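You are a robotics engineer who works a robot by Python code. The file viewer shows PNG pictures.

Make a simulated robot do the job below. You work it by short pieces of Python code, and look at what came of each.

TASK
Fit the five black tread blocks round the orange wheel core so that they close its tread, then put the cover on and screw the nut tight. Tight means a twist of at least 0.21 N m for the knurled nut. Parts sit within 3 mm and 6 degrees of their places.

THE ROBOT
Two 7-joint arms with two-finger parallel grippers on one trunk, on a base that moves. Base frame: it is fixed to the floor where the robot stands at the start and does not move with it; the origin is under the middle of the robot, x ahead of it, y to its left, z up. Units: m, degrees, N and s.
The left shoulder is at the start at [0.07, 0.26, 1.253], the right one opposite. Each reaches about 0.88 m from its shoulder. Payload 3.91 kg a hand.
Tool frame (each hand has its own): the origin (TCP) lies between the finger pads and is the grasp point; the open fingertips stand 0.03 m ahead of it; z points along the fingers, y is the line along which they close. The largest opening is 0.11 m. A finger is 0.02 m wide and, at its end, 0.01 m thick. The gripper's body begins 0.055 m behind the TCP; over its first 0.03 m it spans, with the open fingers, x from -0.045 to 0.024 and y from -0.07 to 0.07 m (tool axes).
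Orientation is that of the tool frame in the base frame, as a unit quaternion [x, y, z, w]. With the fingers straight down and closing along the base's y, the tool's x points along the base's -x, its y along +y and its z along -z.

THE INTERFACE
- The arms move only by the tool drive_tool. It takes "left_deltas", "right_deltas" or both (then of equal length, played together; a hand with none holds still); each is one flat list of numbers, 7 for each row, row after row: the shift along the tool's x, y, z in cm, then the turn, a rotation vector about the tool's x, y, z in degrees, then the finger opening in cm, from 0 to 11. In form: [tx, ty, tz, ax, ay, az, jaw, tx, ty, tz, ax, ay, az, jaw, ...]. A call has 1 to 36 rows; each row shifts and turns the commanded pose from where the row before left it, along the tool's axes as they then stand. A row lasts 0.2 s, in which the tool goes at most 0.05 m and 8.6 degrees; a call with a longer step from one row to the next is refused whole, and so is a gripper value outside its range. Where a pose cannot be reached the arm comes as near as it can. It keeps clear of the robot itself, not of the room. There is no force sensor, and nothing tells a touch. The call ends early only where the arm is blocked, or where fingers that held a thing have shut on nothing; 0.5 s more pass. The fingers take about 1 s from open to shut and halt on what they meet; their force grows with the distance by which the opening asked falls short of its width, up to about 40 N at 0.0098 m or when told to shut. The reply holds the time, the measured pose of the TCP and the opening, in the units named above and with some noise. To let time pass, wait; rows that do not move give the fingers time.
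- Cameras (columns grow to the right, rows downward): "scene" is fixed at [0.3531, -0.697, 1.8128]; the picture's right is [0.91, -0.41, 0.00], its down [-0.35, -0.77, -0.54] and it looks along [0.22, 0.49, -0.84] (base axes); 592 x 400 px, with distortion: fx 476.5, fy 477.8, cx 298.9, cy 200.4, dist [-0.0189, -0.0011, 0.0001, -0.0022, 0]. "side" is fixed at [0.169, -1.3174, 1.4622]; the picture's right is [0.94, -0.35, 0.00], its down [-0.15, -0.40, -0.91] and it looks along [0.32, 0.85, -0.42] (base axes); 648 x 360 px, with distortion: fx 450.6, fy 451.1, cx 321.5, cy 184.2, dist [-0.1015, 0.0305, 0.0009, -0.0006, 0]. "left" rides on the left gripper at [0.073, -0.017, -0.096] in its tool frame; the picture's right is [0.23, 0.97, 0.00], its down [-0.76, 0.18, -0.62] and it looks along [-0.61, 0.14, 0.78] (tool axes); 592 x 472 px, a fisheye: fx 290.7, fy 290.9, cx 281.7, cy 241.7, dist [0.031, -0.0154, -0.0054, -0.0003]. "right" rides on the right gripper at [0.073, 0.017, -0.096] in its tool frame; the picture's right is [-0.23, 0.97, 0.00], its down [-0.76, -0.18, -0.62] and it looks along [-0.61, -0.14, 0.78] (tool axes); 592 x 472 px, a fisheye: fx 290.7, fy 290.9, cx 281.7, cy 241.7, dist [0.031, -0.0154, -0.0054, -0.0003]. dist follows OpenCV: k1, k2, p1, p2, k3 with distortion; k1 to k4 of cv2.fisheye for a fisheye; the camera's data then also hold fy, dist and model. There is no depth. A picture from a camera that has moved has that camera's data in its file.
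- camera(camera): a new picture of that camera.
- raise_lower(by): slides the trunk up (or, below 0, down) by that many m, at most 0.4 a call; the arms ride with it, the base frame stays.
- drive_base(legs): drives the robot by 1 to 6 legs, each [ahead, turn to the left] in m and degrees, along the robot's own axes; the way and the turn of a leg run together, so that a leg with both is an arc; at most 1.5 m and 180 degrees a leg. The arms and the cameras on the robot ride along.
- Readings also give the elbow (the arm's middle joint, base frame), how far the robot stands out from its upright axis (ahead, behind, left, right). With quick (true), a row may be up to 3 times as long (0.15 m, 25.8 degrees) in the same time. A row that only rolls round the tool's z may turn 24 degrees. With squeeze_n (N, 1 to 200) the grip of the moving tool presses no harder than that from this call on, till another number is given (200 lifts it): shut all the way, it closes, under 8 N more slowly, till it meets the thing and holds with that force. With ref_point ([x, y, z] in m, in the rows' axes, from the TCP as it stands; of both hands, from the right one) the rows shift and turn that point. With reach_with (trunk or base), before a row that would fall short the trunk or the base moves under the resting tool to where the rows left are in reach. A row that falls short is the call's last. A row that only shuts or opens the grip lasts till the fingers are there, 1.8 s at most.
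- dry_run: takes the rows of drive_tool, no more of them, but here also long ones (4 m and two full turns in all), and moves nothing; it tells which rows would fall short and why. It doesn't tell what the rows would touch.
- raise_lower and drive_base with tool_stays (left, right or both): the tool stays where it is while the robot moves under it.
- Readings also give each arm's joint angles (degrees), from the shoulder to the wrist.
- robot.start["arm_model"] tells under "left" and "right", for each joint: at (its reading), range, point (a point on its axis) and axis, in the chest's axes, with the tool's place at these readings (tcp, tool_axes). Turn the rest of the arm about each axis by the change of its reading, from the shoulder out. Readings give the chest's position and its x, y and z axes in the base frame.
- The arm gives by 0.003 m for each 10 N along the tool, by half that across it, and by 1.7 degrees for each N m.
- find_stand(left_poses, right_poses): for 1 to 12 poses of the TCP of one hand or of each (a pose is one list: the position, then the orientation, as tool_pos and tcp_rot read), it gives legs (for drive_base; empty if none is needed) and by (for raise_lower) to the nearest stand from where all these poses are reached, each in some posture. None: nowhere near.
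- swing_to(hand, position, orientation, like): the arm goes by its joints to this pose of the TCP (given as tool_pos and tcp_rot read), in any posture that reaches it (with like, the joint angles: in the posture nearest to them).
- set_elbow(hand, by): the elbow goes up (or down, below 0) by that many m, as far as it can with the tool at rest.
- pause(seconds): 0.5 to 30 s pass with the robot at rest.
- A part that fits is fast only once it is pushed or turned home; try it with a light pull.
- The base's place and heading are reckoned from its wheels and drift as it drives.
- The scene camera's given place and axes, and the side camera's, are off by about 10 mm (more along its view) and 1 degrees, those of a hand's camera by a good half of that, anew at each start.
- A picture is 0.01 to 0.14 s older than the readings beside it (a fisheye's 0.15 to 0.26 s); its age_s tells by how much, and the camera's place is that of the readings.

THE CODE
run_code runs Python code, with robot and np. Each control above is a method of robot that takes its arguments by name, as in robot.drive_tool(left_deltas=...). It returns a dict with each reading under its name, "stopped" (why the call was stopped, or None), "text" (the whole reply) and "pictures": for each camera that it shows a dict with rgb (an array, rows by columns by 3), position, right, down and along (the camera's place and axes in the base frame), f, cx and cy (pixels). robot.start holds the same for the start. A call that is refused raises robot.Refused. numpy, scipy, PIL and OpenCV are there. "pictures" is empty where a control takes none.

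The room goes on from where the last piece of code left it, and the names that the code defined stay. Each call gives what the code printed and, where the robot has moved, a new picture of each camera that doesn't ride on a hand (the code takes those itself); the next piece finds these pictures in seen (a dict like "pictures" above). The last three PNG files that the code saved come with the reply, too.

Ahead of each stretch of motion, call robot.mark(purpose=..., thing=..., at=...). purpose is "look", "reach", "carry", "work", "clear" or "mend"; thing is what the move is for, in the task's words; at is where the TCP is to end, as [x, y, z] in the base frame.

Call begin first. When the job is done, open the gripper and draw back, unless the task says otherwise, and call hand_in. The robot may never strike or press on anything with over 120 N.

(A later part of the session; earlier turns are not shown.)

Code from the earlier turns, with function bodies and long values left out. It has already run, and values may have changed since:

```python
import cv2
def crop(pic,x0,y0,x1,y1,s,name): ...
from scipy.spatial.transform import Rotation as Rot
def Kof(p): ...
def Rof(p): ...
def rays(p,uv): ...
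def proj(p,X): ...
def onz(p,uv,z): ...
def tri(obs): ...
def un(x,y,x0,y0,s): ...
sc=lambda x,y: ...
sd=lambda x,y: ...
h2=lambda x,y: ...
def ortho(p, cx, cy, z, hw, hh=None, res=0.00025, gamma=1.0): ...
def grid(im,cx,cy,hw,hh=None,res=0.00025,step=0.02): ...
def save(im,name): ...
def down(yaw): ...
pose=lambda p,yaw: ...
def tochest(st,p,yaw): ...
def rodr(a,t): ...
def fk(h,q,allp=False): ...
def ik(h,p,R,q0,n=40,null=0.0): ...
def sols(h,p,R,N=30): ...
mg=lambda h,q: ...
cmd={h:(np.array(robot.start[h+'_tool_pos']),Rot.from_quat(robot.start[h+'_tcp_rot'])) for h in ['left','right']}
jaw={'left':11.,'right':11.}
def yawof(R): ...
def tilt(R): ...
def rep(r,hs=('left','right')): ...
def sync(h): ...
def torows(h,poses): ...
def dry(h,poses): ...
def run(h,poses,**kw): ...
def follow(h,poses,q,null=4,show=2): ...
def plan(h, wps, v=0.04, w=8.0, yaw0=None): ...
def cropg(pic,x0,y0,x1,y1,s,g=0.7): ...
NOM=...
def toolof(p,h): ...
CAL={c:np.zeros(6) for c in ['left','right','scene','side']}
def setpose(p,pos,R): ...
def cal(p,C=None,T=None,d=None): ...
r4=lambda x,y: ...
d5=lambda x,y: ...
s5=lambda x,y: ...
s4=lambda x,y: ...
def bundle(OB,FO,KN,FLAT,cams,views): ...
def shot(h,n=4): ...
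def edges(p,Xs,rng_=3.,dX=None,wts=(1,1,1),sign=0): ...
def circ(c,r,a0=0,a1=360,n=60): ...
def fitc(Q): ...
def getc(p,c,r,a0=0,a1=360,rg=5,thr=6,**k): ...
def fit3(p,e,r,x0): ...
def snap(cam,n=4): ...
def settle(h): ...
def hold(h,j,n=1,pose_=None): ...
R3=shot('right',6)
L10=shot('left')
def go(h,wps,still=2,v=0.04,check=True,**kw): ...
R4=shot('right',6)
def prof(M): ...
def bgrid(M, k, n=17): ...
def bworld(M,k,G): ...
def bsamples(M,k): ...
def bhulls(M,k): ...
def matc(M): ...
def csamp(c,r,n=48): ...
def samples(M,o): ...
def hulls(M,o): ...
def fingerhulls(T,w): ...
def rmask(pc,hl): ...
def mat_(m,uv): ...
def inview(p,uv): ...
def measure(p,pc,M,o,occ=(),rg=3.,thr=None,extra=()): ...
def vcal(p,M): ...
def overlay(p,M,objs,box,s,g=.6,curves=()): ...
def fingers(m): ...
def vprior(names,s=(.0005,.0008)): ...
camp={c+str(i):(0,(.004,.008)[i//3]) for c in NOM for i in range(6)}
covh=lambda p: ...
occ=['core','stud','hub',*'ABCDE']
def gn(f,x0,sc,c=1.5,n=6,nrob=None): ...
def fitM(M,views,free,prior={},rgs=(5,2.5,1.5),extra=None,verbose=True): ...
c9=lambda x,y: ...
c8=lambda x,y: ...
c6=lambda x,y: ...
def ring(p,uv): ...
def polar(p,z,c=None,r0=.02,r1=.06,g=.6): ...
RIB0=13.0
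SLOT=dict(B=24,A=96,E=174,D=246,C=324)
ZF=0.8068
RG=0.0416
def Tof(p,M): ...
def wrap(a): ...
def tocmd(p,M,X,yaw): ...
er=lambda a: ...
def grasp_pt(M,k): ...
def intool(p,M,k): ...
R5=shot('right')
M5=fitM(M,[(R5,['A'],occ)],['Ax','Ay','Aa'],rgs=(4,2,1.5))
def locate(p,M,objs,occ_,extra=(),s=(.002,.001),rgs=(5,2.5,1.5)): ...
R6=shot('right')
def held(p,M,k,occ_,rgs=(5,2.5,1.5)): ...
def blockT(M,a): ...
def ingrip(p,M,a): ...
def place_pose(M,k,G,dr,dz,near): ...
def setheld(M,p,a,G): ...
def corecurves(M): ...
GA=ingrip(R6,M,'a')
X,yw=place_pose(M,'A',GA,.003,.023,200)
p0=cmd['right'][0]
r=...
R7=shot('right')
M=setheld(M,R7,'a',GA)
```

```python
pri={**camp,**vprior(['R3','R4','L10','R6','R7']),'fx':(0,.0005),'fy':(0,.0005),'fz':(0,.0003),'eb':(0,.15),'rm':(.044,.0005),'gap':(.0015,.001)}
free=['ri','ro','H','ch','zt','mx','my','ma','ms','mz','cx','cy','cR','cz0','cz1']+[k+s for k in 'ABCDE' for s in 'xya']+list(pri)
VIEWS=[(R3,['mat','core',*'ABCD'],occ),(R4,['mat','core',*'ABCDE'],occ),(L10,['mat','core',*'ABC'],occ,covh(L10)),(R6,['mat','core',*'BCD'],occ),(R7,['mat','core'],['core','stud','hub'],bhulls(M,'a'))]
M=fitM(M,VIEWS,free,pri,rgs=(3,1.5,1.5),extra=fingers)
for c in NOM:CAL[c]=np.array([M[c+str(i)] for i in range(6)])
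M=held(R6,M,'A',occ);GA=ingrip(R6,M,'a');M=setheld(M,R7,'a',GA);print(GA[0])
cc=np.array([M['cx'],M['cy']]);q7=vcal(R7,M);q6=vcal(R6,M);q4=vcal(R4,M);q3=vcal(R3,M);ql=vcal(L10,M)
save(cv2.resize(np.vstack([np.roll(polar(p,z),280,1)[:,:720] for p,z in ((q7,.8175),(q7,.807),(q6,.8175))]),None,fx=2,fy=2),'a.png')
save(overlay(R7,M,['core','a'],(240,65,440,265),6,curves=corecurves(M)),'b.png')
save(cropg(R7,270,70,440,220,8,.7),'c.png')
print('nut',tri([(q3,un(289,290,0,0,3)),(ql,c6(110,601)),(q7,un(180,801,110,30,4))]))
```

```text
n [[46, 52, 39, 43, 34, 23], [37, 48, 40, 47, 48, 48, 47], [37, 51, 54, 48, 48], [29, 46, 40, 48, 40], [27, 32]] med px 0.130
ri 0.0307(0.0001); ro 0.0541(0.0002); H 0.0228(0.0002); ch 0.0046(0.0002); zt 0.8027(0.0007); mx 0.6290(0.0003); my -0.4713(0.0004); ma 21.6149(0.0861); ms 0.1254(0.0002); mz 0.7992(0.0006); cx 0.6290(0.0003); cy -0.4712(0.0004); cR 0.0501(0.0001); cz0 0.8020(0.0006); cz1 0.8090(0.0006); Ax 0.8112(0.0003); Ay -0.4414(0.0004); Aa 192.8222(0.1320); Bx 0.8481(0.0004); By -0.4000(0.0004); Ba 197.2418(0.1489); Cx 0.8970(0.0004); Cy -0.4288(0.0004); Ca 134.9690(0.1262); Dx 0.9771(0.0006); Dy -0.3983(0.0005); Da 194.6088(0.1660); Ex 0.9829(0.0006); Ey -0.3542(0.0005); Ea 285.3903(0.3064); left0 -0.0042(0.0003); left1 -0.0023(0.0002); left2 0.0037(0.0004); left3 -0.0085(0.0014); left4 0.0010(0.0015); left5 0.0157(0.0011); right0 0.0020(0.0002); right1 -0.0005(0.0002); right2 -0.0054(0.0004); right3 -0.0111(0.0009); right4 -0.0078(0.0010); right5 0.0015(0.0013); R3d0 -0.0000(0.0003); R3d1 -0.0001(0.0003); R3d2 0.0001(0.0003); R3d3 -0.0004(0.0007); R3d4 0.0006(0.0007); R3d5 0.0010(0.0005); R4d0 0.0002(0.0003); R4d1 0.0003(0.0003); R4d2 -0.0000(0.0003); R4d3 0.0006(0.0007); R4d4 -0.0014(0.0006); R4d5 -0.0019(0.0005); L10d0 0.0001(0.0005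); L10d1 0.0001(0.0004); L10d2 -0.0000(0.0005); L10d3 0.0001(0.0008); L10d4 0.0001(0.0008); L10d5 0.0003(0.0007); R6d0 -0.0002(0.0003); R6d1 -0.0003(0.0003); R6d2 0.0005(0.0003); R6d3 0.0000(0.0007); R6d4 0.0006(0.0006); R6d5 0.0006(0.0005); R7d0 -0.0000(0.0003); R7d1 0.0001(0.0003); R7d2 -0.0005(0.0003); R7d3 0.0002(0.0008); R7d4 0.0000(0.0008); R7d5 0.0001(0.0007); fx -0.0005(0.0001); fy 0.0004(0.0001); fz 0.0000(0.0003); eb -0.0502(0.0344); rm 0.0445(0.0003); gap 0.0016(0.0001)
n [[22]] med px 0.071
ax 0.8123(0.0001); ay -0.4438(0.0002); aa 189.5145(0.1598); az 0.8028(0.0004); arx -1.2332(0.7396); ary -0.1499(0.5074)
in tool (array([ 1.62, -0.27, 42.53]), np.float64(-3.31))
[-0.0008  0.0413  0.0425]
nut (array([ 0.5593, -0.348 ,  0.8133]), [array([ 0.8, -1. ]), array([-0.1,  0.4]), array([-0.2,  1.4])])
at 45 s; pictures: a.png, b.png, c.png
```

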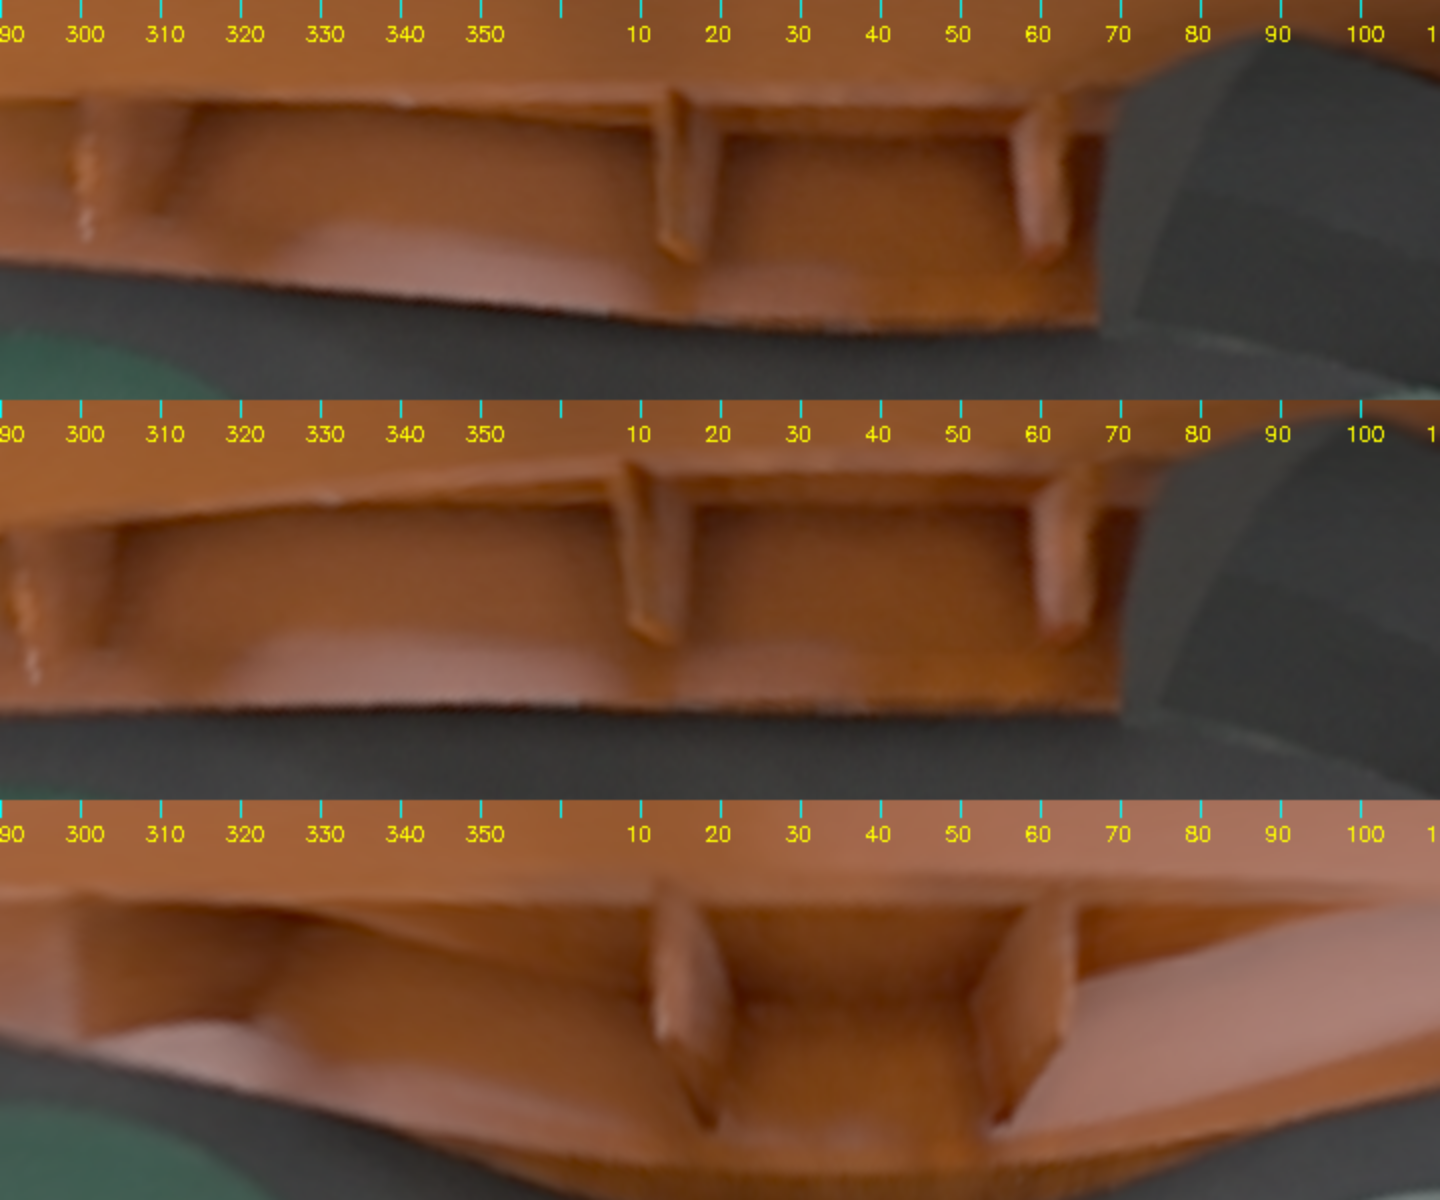

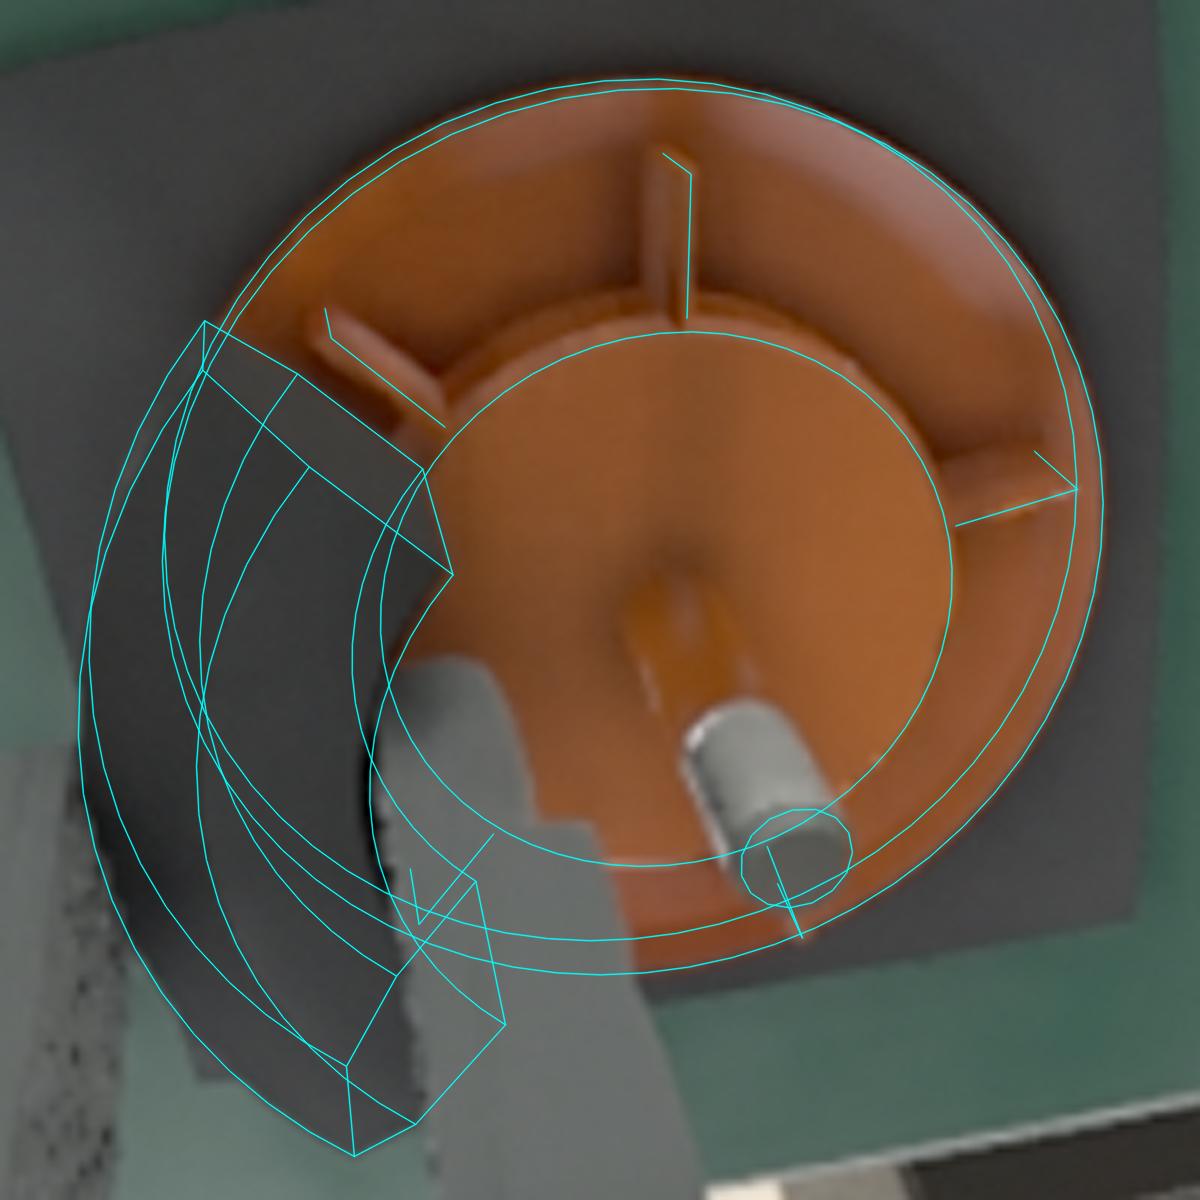

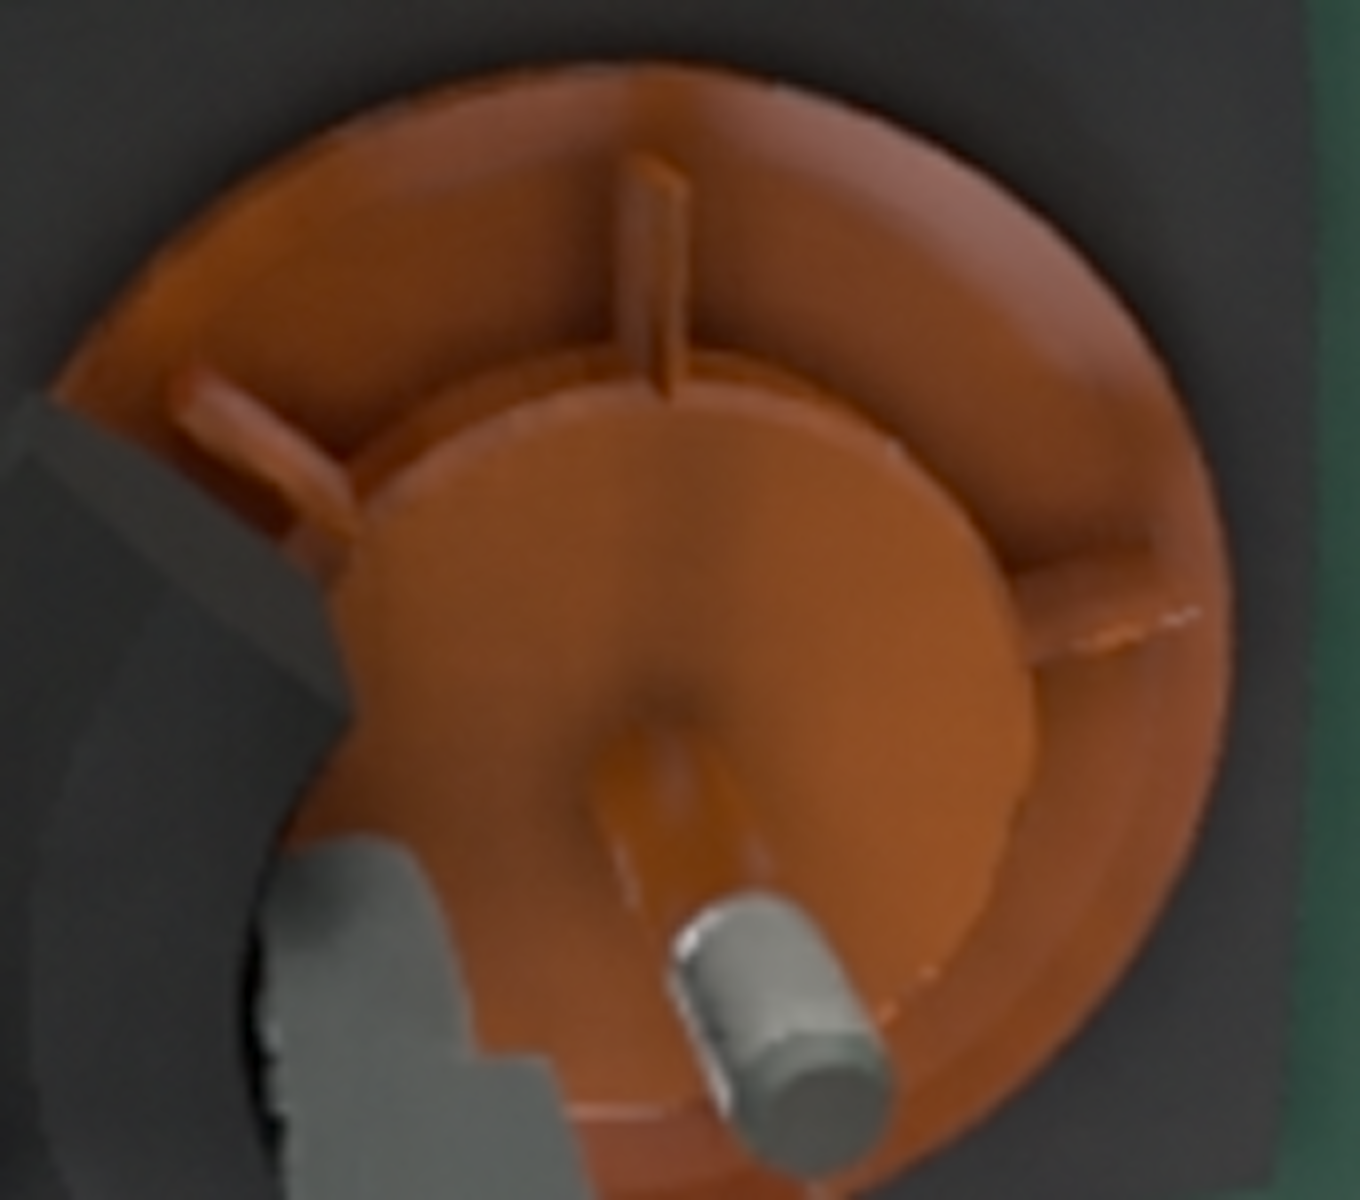

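```python
RIB0=13.5
def seat(p,M,k,G,near):
    w_=[]
    for dr,dz,v in [(.002,.014,.006),(.0012,.006,.004),(.0001,.0008,.003)]:
        X,yw=tocmd(p,M,*place_pose(M,k,G,dr,dz,near));w_.append((*X,yw,0,v))
    return go('right',w_,still=2)
def err(M,a,k):
    g=bworld(M,a,np.array([[RG,0,0.004]]))[0];ang=RIB0+SLOT[k];d=g-[M['cx'],M['cy'],ZF+.004]-RG*er(ang)
    print(k,'radial %.2f tang %.2f up %.2f mm, turn %.2f deg'%(d@er(ang)*1e3,d@er(ang+90)*1e3,d[2]*1e3,wrap(M[a+'a']-ang)))
r=seat(R7,M,'A',GA,200);print(r['chest axes'])
R8=shot('right');R8['name']='R8';M=setheld(M,R8,'a',GA)
M=locate(R8,M,['mat','core'],['core','stud','hub','a']);M=setheld(M,R8,'a',GA);err(M,'a','A')
save(np.hstack([overlay(R8,M,['core','a'],(235,70,455,270),4,curves=corecurves(M)),cropg(R8,235,70,455,270,4,.6)]),'a.png')
```

```text
t 46.9 stopped None
right [0.6129, -0.4296, 0.851] yaw -157.51 tilt [ 0.02 -0.11] w 0.0243 q [72.1, -3.3, -118.2, 98.6, -65.7, -21.6, 43.2] | cmd [ 0.6124 -0.4319  0.851 ] -157.38
[[0.5872, 0.8095, -0.0003], [-0.8095, 0.5872, -0.0002], [0.0, 0.0003, 1.0]]
frame drift [0.04 0.04 0.04] [0. 0. 0.]
shot right cam-tool [ 0.6136 -0.431   0.8509] -157.39 [-0.01  0.02]
n [[29, 31]] med px 0.100
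R8d0 0.0006(0.0001); R8d1 -0.0012(0.0001); R8d2 -0.0009(0.0001); R8d3 0.0006(0.0009); R8d4 0.0002(0.0009); R8d5 -0.0000(0.0008)
A radial 1.23 tang -0.50 up 0.77 mm, turn -0.26 deg
at 47 s; pictures: scene, side, a.png
```

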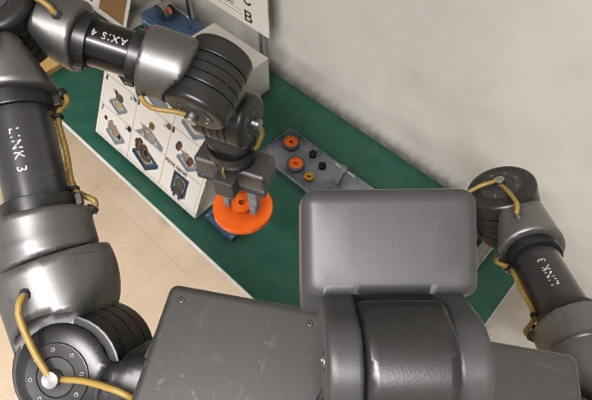

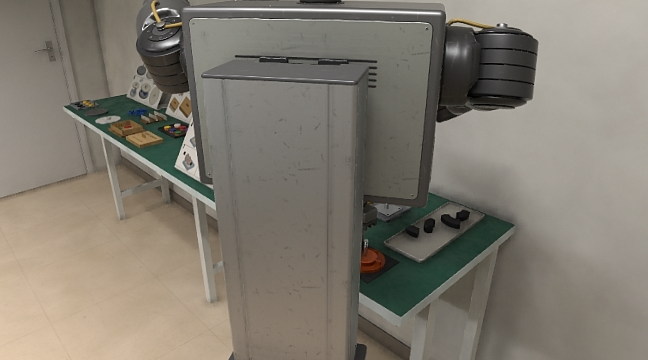

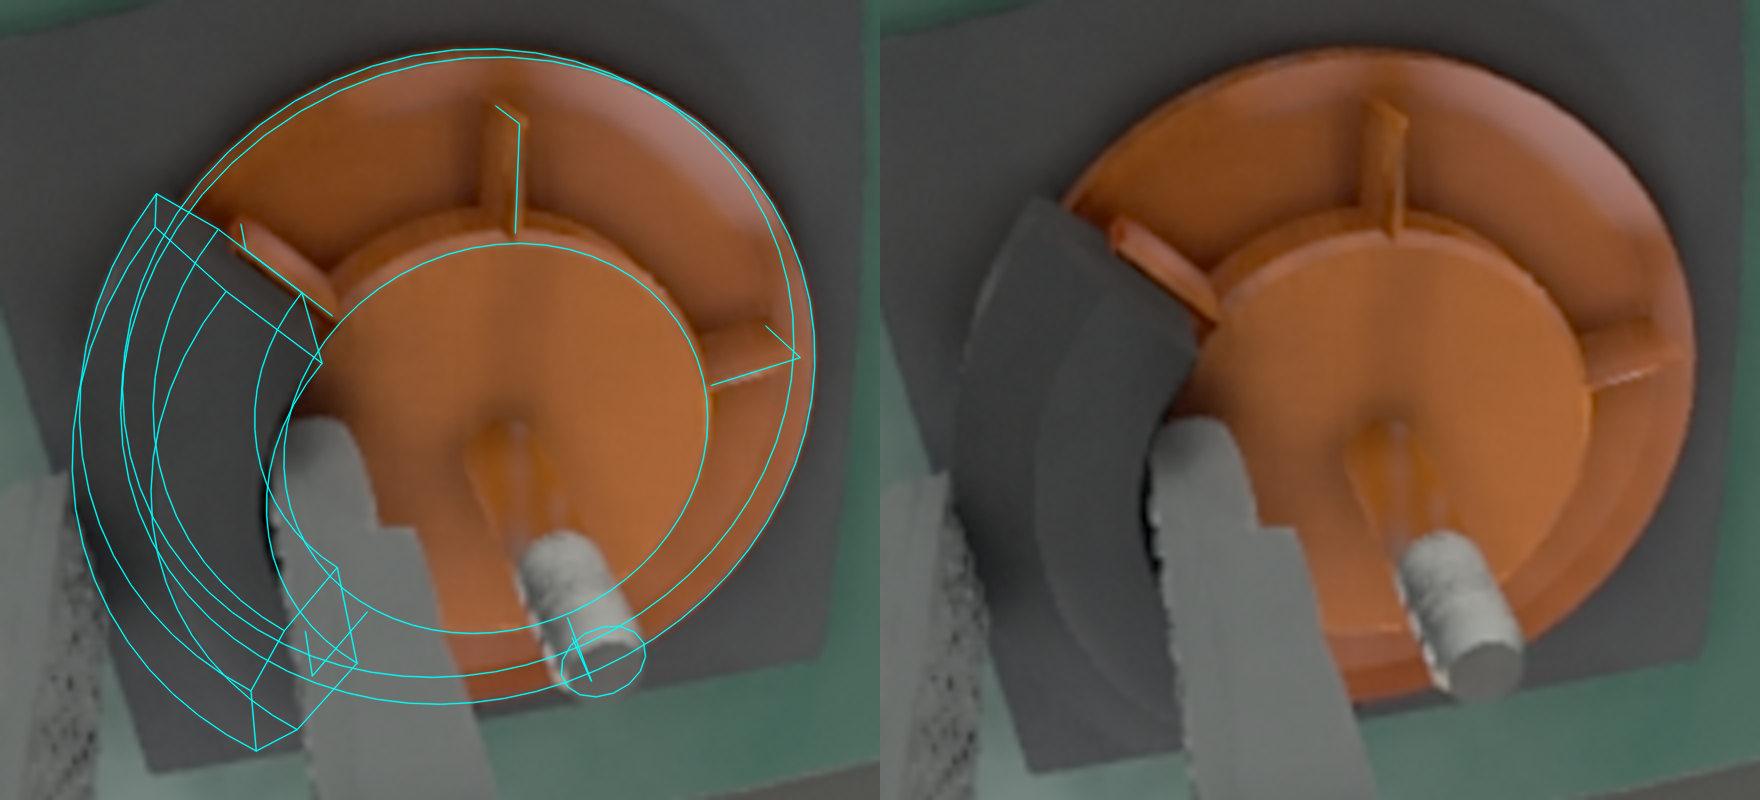

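```python
def errv(M,a,k):
    g=bworld(M,a,np.array([[RG,0,0.004]]))[0];return g-[M['cx'],M['cy'],ZF+.004]-RG*er(RIB0+SLOT[k])
def home_release(M,a,k,nm):
    d=errv(M,a,k);X=cmd['right'][0]-d-0.0005*er(RIB0+SLOT[k])-[0,0,.0002];R=cmd['right'][1]
    robot.mark(purpose='work',thing=nm,at=[float(x) for x in X])
    r=run('right',[(X,R,0)]*2)
    robot.mark(purpose='clear',thing=nm,at=[float(X[0]),float(X[1]),.90])
    return run('right',[(X,R,3.3)])
def hover_pt(M,k,z=.885):X=grasp_pt(M,k);return X[0],X[1],z
r=home_release(M,'a','A','longest tread block')
R9=shot('right');R9['name']='R9'
p0=cmd['right'][0];g=grasp_pt(M,'B')
robot.mark(purpose='reach',thing='shortest tread block',at=[float(x) for x in g])
r=go('right',[(p0[0],p0[1],.872,202.6,3.4,.015),(p0[0]+.006,p0[1]+.008,.90,208,3.6,.025),(.72,-.415,.915,250,3.8),(*hover_pt(M,'B',.88),287.2,3.8)],still=3)
R10=shot('right');R10['name']='R10';L12=shot('left')
def setplaced(M,k):
    M=dict(M);M.update({k+'x':M['cx'],k+'y':M['cy'],k+'z':ZF,k+'a':RIB0+SLOT[k]});return M
M=setplaced(M,'A')
M=locate(R10,M,['mat',*'BCDE'],occ);print(intool(R10,M,'B'))
save(overlay(R10,M,['core',*'ABCDE'],(0,40,592,300),3),'a.png')
M=locate(R9,M,['mat','core'],['core','stud','hub','A'])
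save(np.hstack([overlay(R9,M,['core','A'],(235,70,455,270),4),cropg(L12,370,90,470,190,8,.6)]),'b.png')
```

```text
t 47.4 stopped None
right [0.613, -0.4313, 0.8512] yaw -157.51 tilt [0.11 0.02] w 0.0243 q [72.0, -3.2, -118.2, 98.9, -65.7, -21.9, 43.4] | cmd [ 0.6125 -0.4337  0.85  ] -157.38
t 48.0 stopped None
right [0.6129, -0.4316, 0.8512] yaw -157.63 tilt [0. 0.] w 0.0332 q [72.0, -3.1, -118.2, 99.0, -65.7, -21.9, 43.4] | cmd [ 0.6125 -0.4337  0.85  ] -157.38
frame drift [0.04 0.04 0.04] [0. 0. 0.]
shot right cam-tool [ 0.6128 -0.4319  0.8506] -157.46 [0.08 0.07]
t 51.7 stopped None
right [0.8085, -0.4117, 0.8794] yaw -72.75 tilt [0.14 0.18] w 0.0361 q [83.6, 16.4, -124.6, 94.4, -53.9, -8.9, -66.1] | cmd [ 0.8083 -0.4123  0.88  ] -72.80
frame drift [0.05 0.06 0.07] [0. 0. 0.]
shot right cam-tool [ 0.8088 -0.4121  0.8772] -72.70 [0.   0.14]
frame drift [0.03 0.03 0.03] [0. 0. 0.]
shot left cam-tool [ 0.4681 -0.2714  1.1798] -135.89 [ 0.04 -0.07]
n [[25, 46, 43, 49, 48]] med px 0.155
R10d0 -0.0005(0.0000); R10d1 0.0005(0.0001); R10d2 0.0007(0.0001); R10d3 0.0021(0.0008); R10d4 0.0014(0.0004); R10d5 0.0031(0.0003)
(array([-1.32, -0.22, 76.39]), np.float64(-0.21))
n [[30, 29]] med px 0.126
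R9d0 0.0008(0.0001); R9d1 -0.0007(0.0001); R9d2 -0.0008(0.0001); R9d3 0.0008(0.0009); R9d4 0.0005(0.0009); R9d5 -0.0003(0.0007)
at 52 s; pictures: scene, side, a.png, b.png
```

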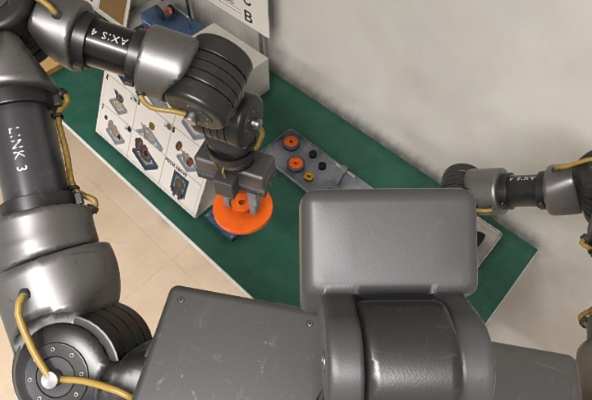

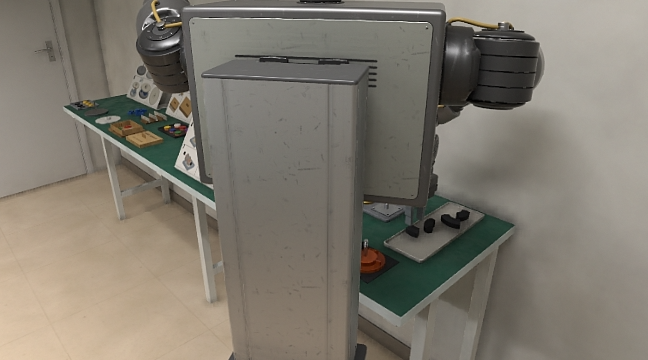

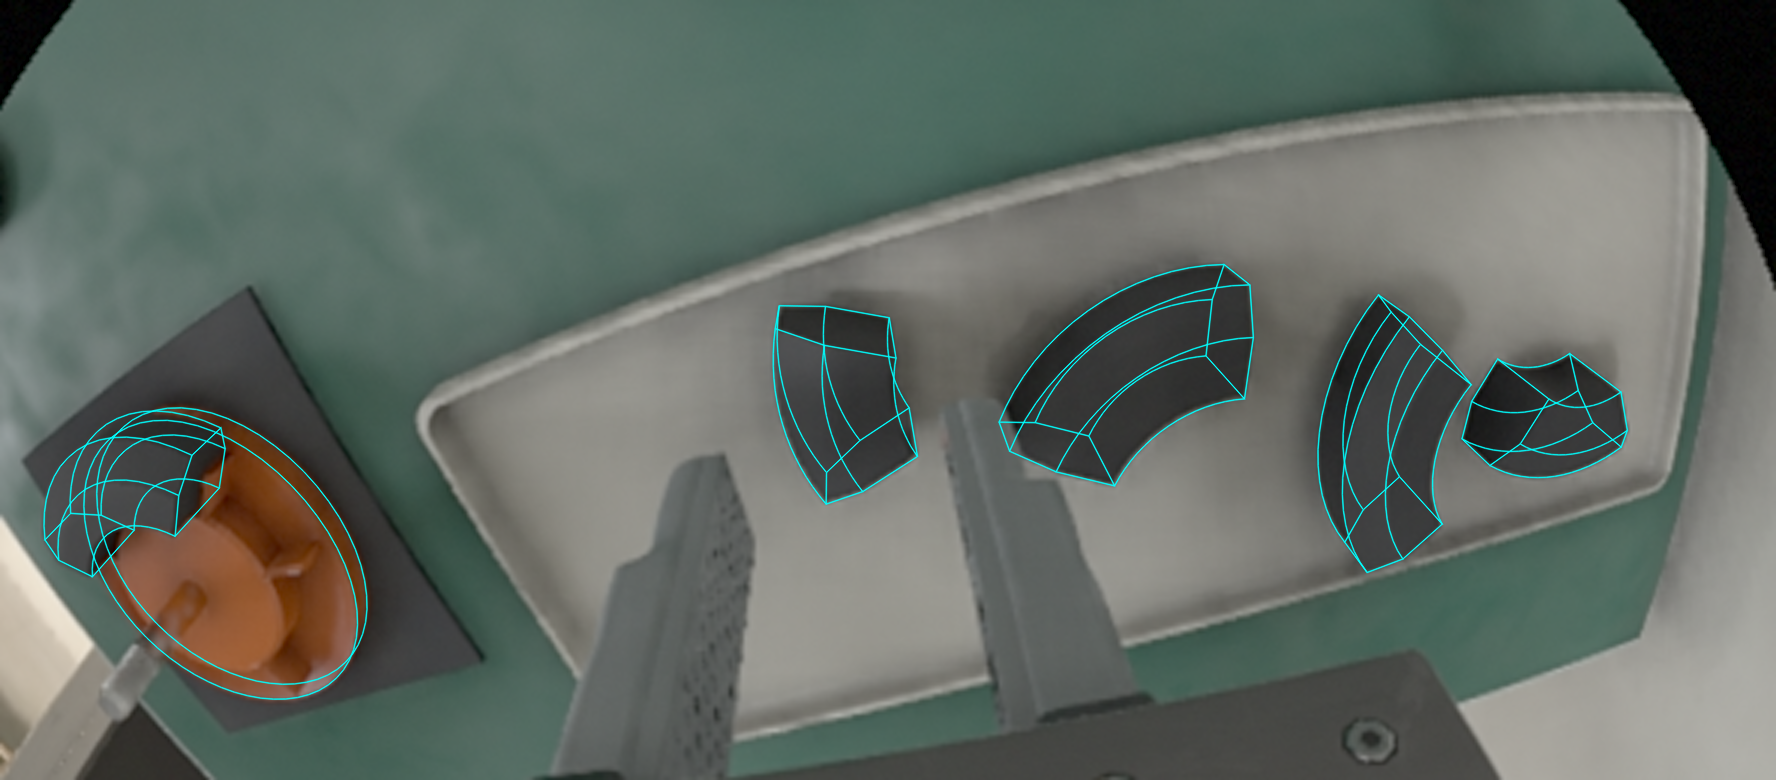

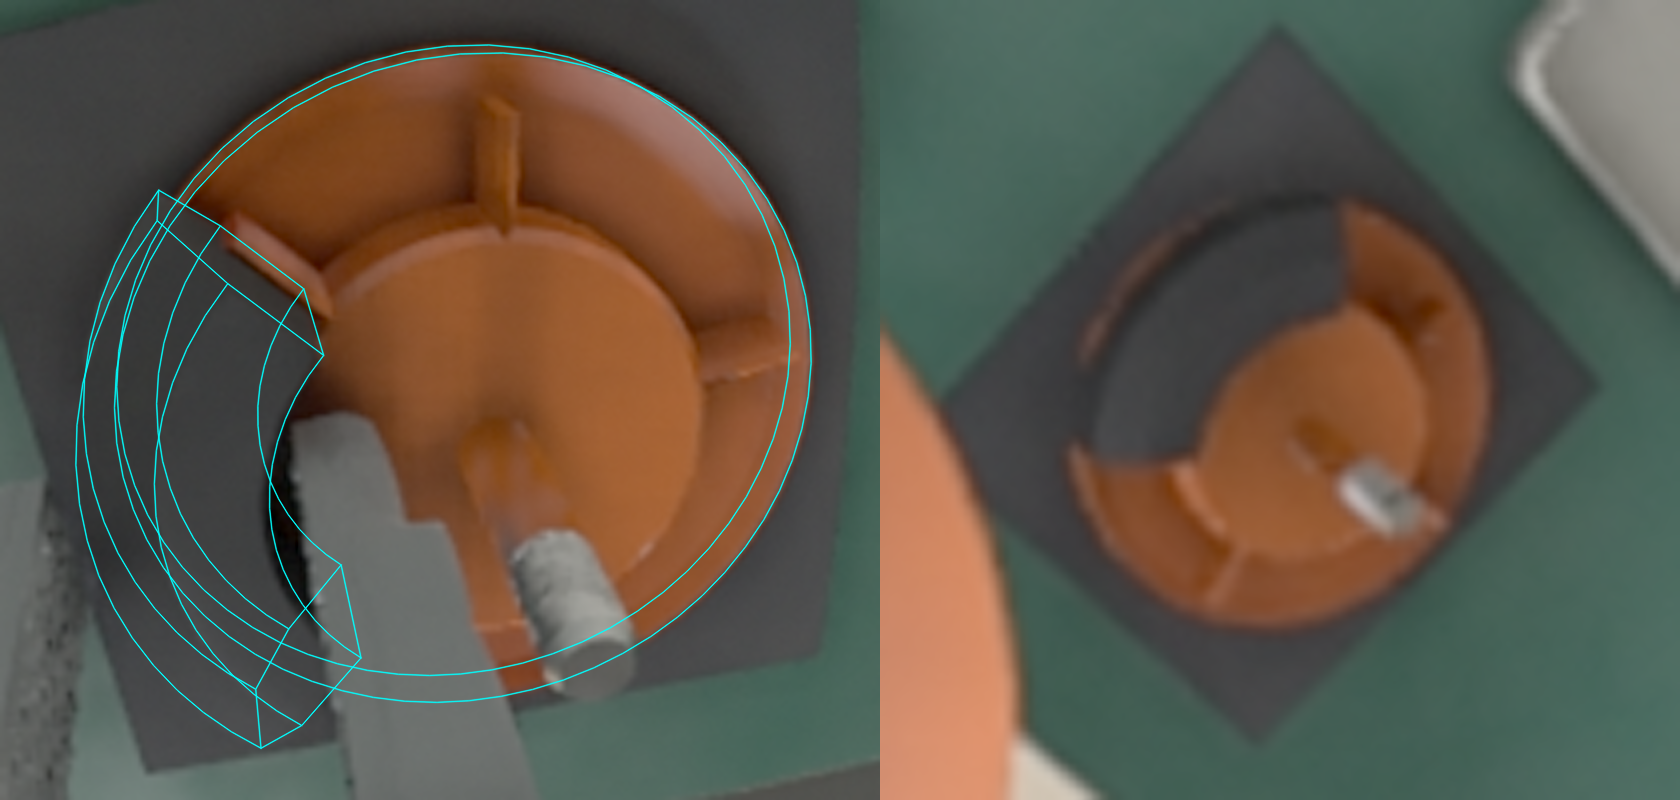

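```python
def pick(p,M,k,near,others,nm):
    g=grasp_pt(M,k);yw=near+wrap(2*(M[k+'a']+90-near))/2;g=g+down(yw).apply([.0005,0,0])+[0,0,.0002]
    X,_=tocmd(p,M,g,yw);X=(X+g)/2
    r=go('right',[(*X,yw,jaw['right'],0.011)],still=1)
    a=shot('right',2);a['name']='Rp'+k;M=locate(a,M,[k],occ,s=(.003,.0005),rgs=(5,2.5));d,t=intool(a,M,k);print('before closing',d,t)
    n=len(measure(a,vcal(a,M),M,k,occ,1.0)[0])
    if n<15 or abs(d[0])>3.5 or abs(d[1])>2.5:
        save(overlay(a,M,[k],(0,0,592,330),3),'a.png');raise Exception('not as expected %d'%n)
    r=run('right',hold('right',0,2),squeeze_n=20)
    b=shot('right');b['name']='Rg'+k
    if others:M=locate(b,M,others,occ,s=(.001,.001))
    M=held(b,M,k,occ);save(overlay(b,M,[k.lower()]+others,(0,40,592,300),3),'a.png')
    return M,ingrip(b,M,k.lower()),b
M,GB,RgB=pick(R10,M,'B',287,['mat',*'CDE'],'shortest tread block');print(GB[0])
```

```text
t 53.2 stopped None
right [0.8081, -0.4118, 0.8455] yaw -72.75 tilt [-0.02  0.16] w 0.0361 q [78.7, 15.9, -123.5, 89.2, -53.0, -10.5, -70.1] | cmd [ 0.8083 -0.4123  0.8456] -72.76
frame drift [0.05] [0. 0. 0.]
shot right cam-tool [ 0.8099 -0.4115  0.8438] -72.81 [-0.   0.2]
n [[42]] med px 0.142
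RpBd0 -0.0014(0.0000); RpBd1 -0.0003(0.0001); RpBd2 0.0015(0.0002); RpBd3 -0.0000(0.0005); RpBd4 -0.0000(0.0005); RpBd5 0.0001(0.0005)
before closing [-0.69  0.56 43.53] 0.02
t 54.6 stopped None
right [0.8078, -0.4118, 0.8459] yaw -72.75 tilt [-0.02  0.16] w 0.0242 q [78.7, 15.9, -123.5, 89.3, -53.1, -10.5, -70.0] | cmd [ 0.8083 -0.4123  0.8456] -72.76
frame drift [0.06 0.05 0.05] [0. 0. 0.]
shot right cam-tool [ 0.8097 -0.4115  0.8443] -72.80 [0.02 0.2 ]
n [[26, 48, 42, 44]] med px 0.167
RgBd0 -0.0001(0.0001); RgBd1 0.0002(0.0001); RgBd2 0.0011(0.0001); RgBd3 0.0016(0.0008); RgBd4 0.0042(0.0004); RgBd5 0.0004(0.0004)
n [[21]] med px 0.086
bx 0.8482(0.0001); by -0.4000(0.0003); ba 197.0322(0.2784); bz 0.8028(0.0003); brx -0.4281(0.9549); bry -0.1301(0.7522)
in tool (array([-0.84, -0.26, 43.33]), np.float64(-0.21))
[-0.001   0.0413  0.0433]
at 55 s; pictures: scene, side, a.png
```

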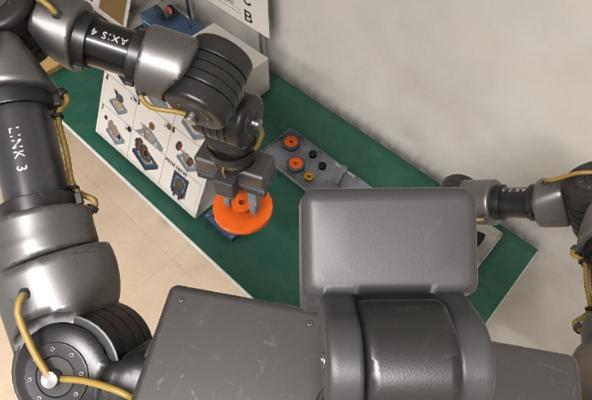

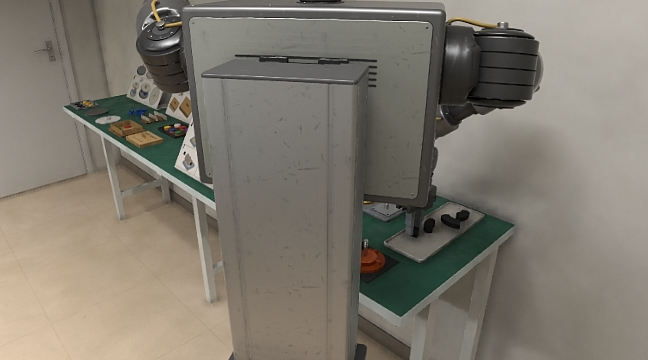

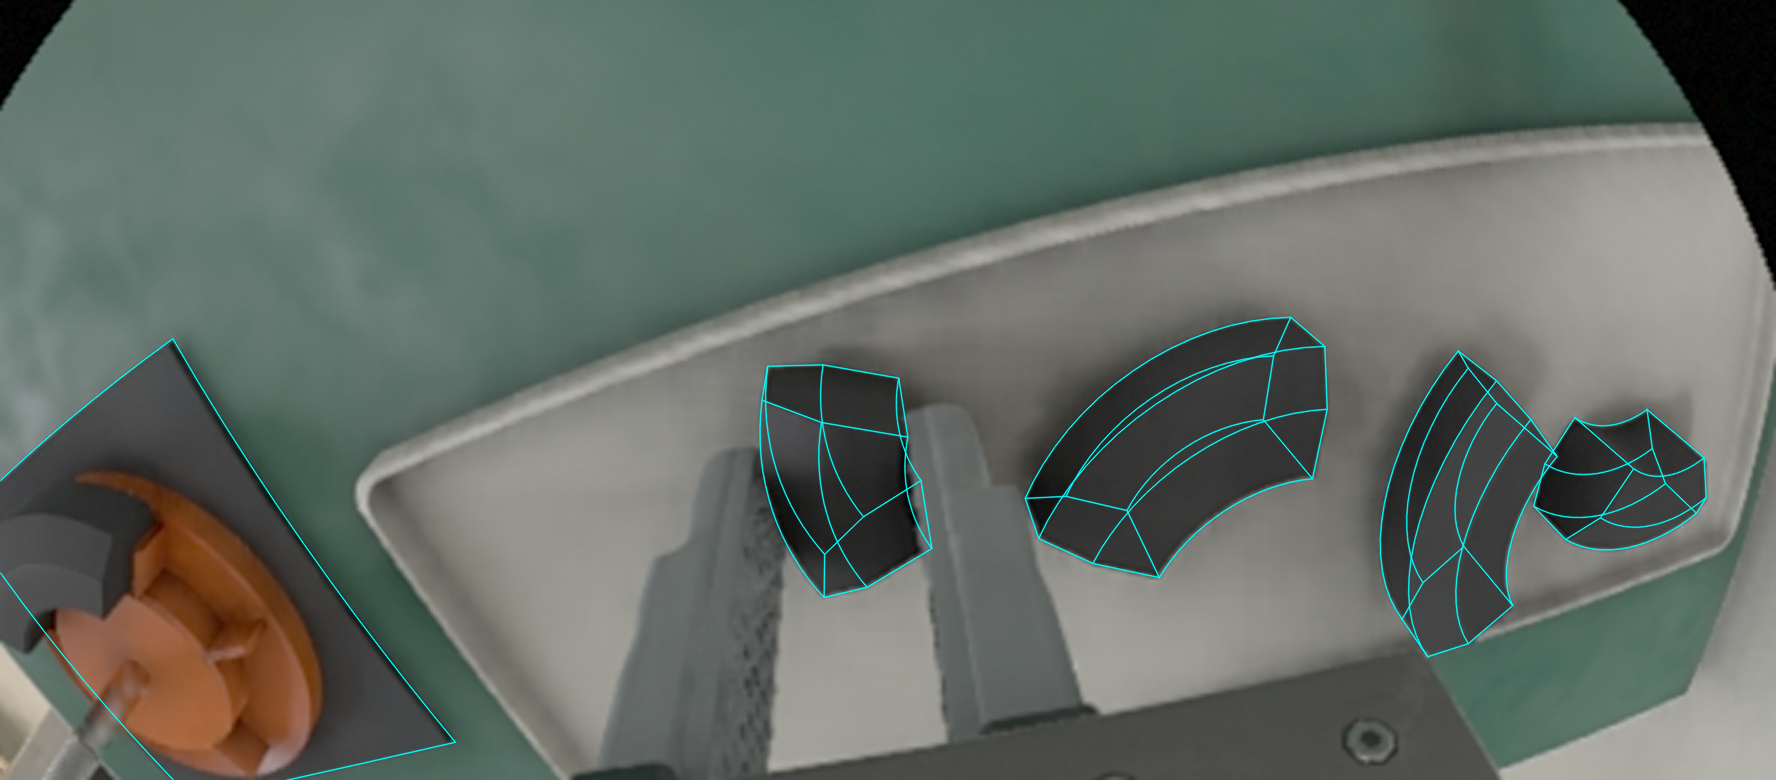

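```python
PLACED=['A']
def view_core(M,k,G,name):
    a=k.lower();p=shot('right');p['name']=name;M=setheld(M,p,a,G)
    M=locate(p,M,['mat','core'],['core','stud','hub',a]+PLACED,s=(.0015,.0008),rgs=(4,2,1.5));M=setheld(M,p,a,G);err(M,a,k)
    uv=proj(vcal(p,M),[M['cx'],M['cy'],.82])[0].astype(int);y0=max(uv[1]-105,0);box=(uv[0]-110,y0,uv[0]+110,y0+220)
    save(np.hstack([overlay(p,M,['core',a]+PLACED,box,4,curves=corecurves(M)),cropg(p,*box,4,.6)]),'a.png');return M,p
def carry(M,k,G,y0,y1,nm):
    X,yw=place_pose(M,k,G,.003,.026,y1);p0=cmd['right'][0];o=er(RIB0+SLOT[k]);sg=np.sign(y1-y0)
    robot.mark(purpose='carry',thing=nm,at=[float(x) for x in place_pose(M,k,G,0,0,y1)[0]])
    return X,yw,p0,o,sg
X,yw,p0,o,sg=carry(M,'B',GB,287,127,'shortest tread block')
r=go('right',[(p0[0]-.001,p0[1],.872,283,0,.02),(.735,-.42,.90,210,0,.03),(*(X+.012*o)[:2],.89,yw+10,0,.025),(*X,yw,0,.015)],still=3)
M,RhB=view_core(M,'B',GB,'RhB')
```

```text
t 60.3 stopped None
right [0.6645, -0.446, 0.8753] yaw 127.79 tilt [ 0. -0.] w 0.0242 q [72.9, 6.4, -112.5, 105.4, -70.8, -22.8, 114.9] | cmd [ 0.6647 -0.4449  0.8761] 127.71
frame drift [0.03 0.03 0.03] [0. 0. 0.]
shot right cam-tool [ 0.6639 -0.4461  0.8759] 127.84 [0.03 0.07]
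n [[30, 35]] med px 0.239
RhBd0 0.0015(0.0001); RhBd1 -0.0012(0.0001); RhBd2 -0.0001(0.0002); RhBd3 0.0001(0.0008); RhBd4 -0.0000(0.0008); RhBd5 0.0001(0.0007)
B radial 2.39 tang -2.42 up 25.35 mm, turn 0.11 deg
at 60 s; pictures: scene, side, a.png
```

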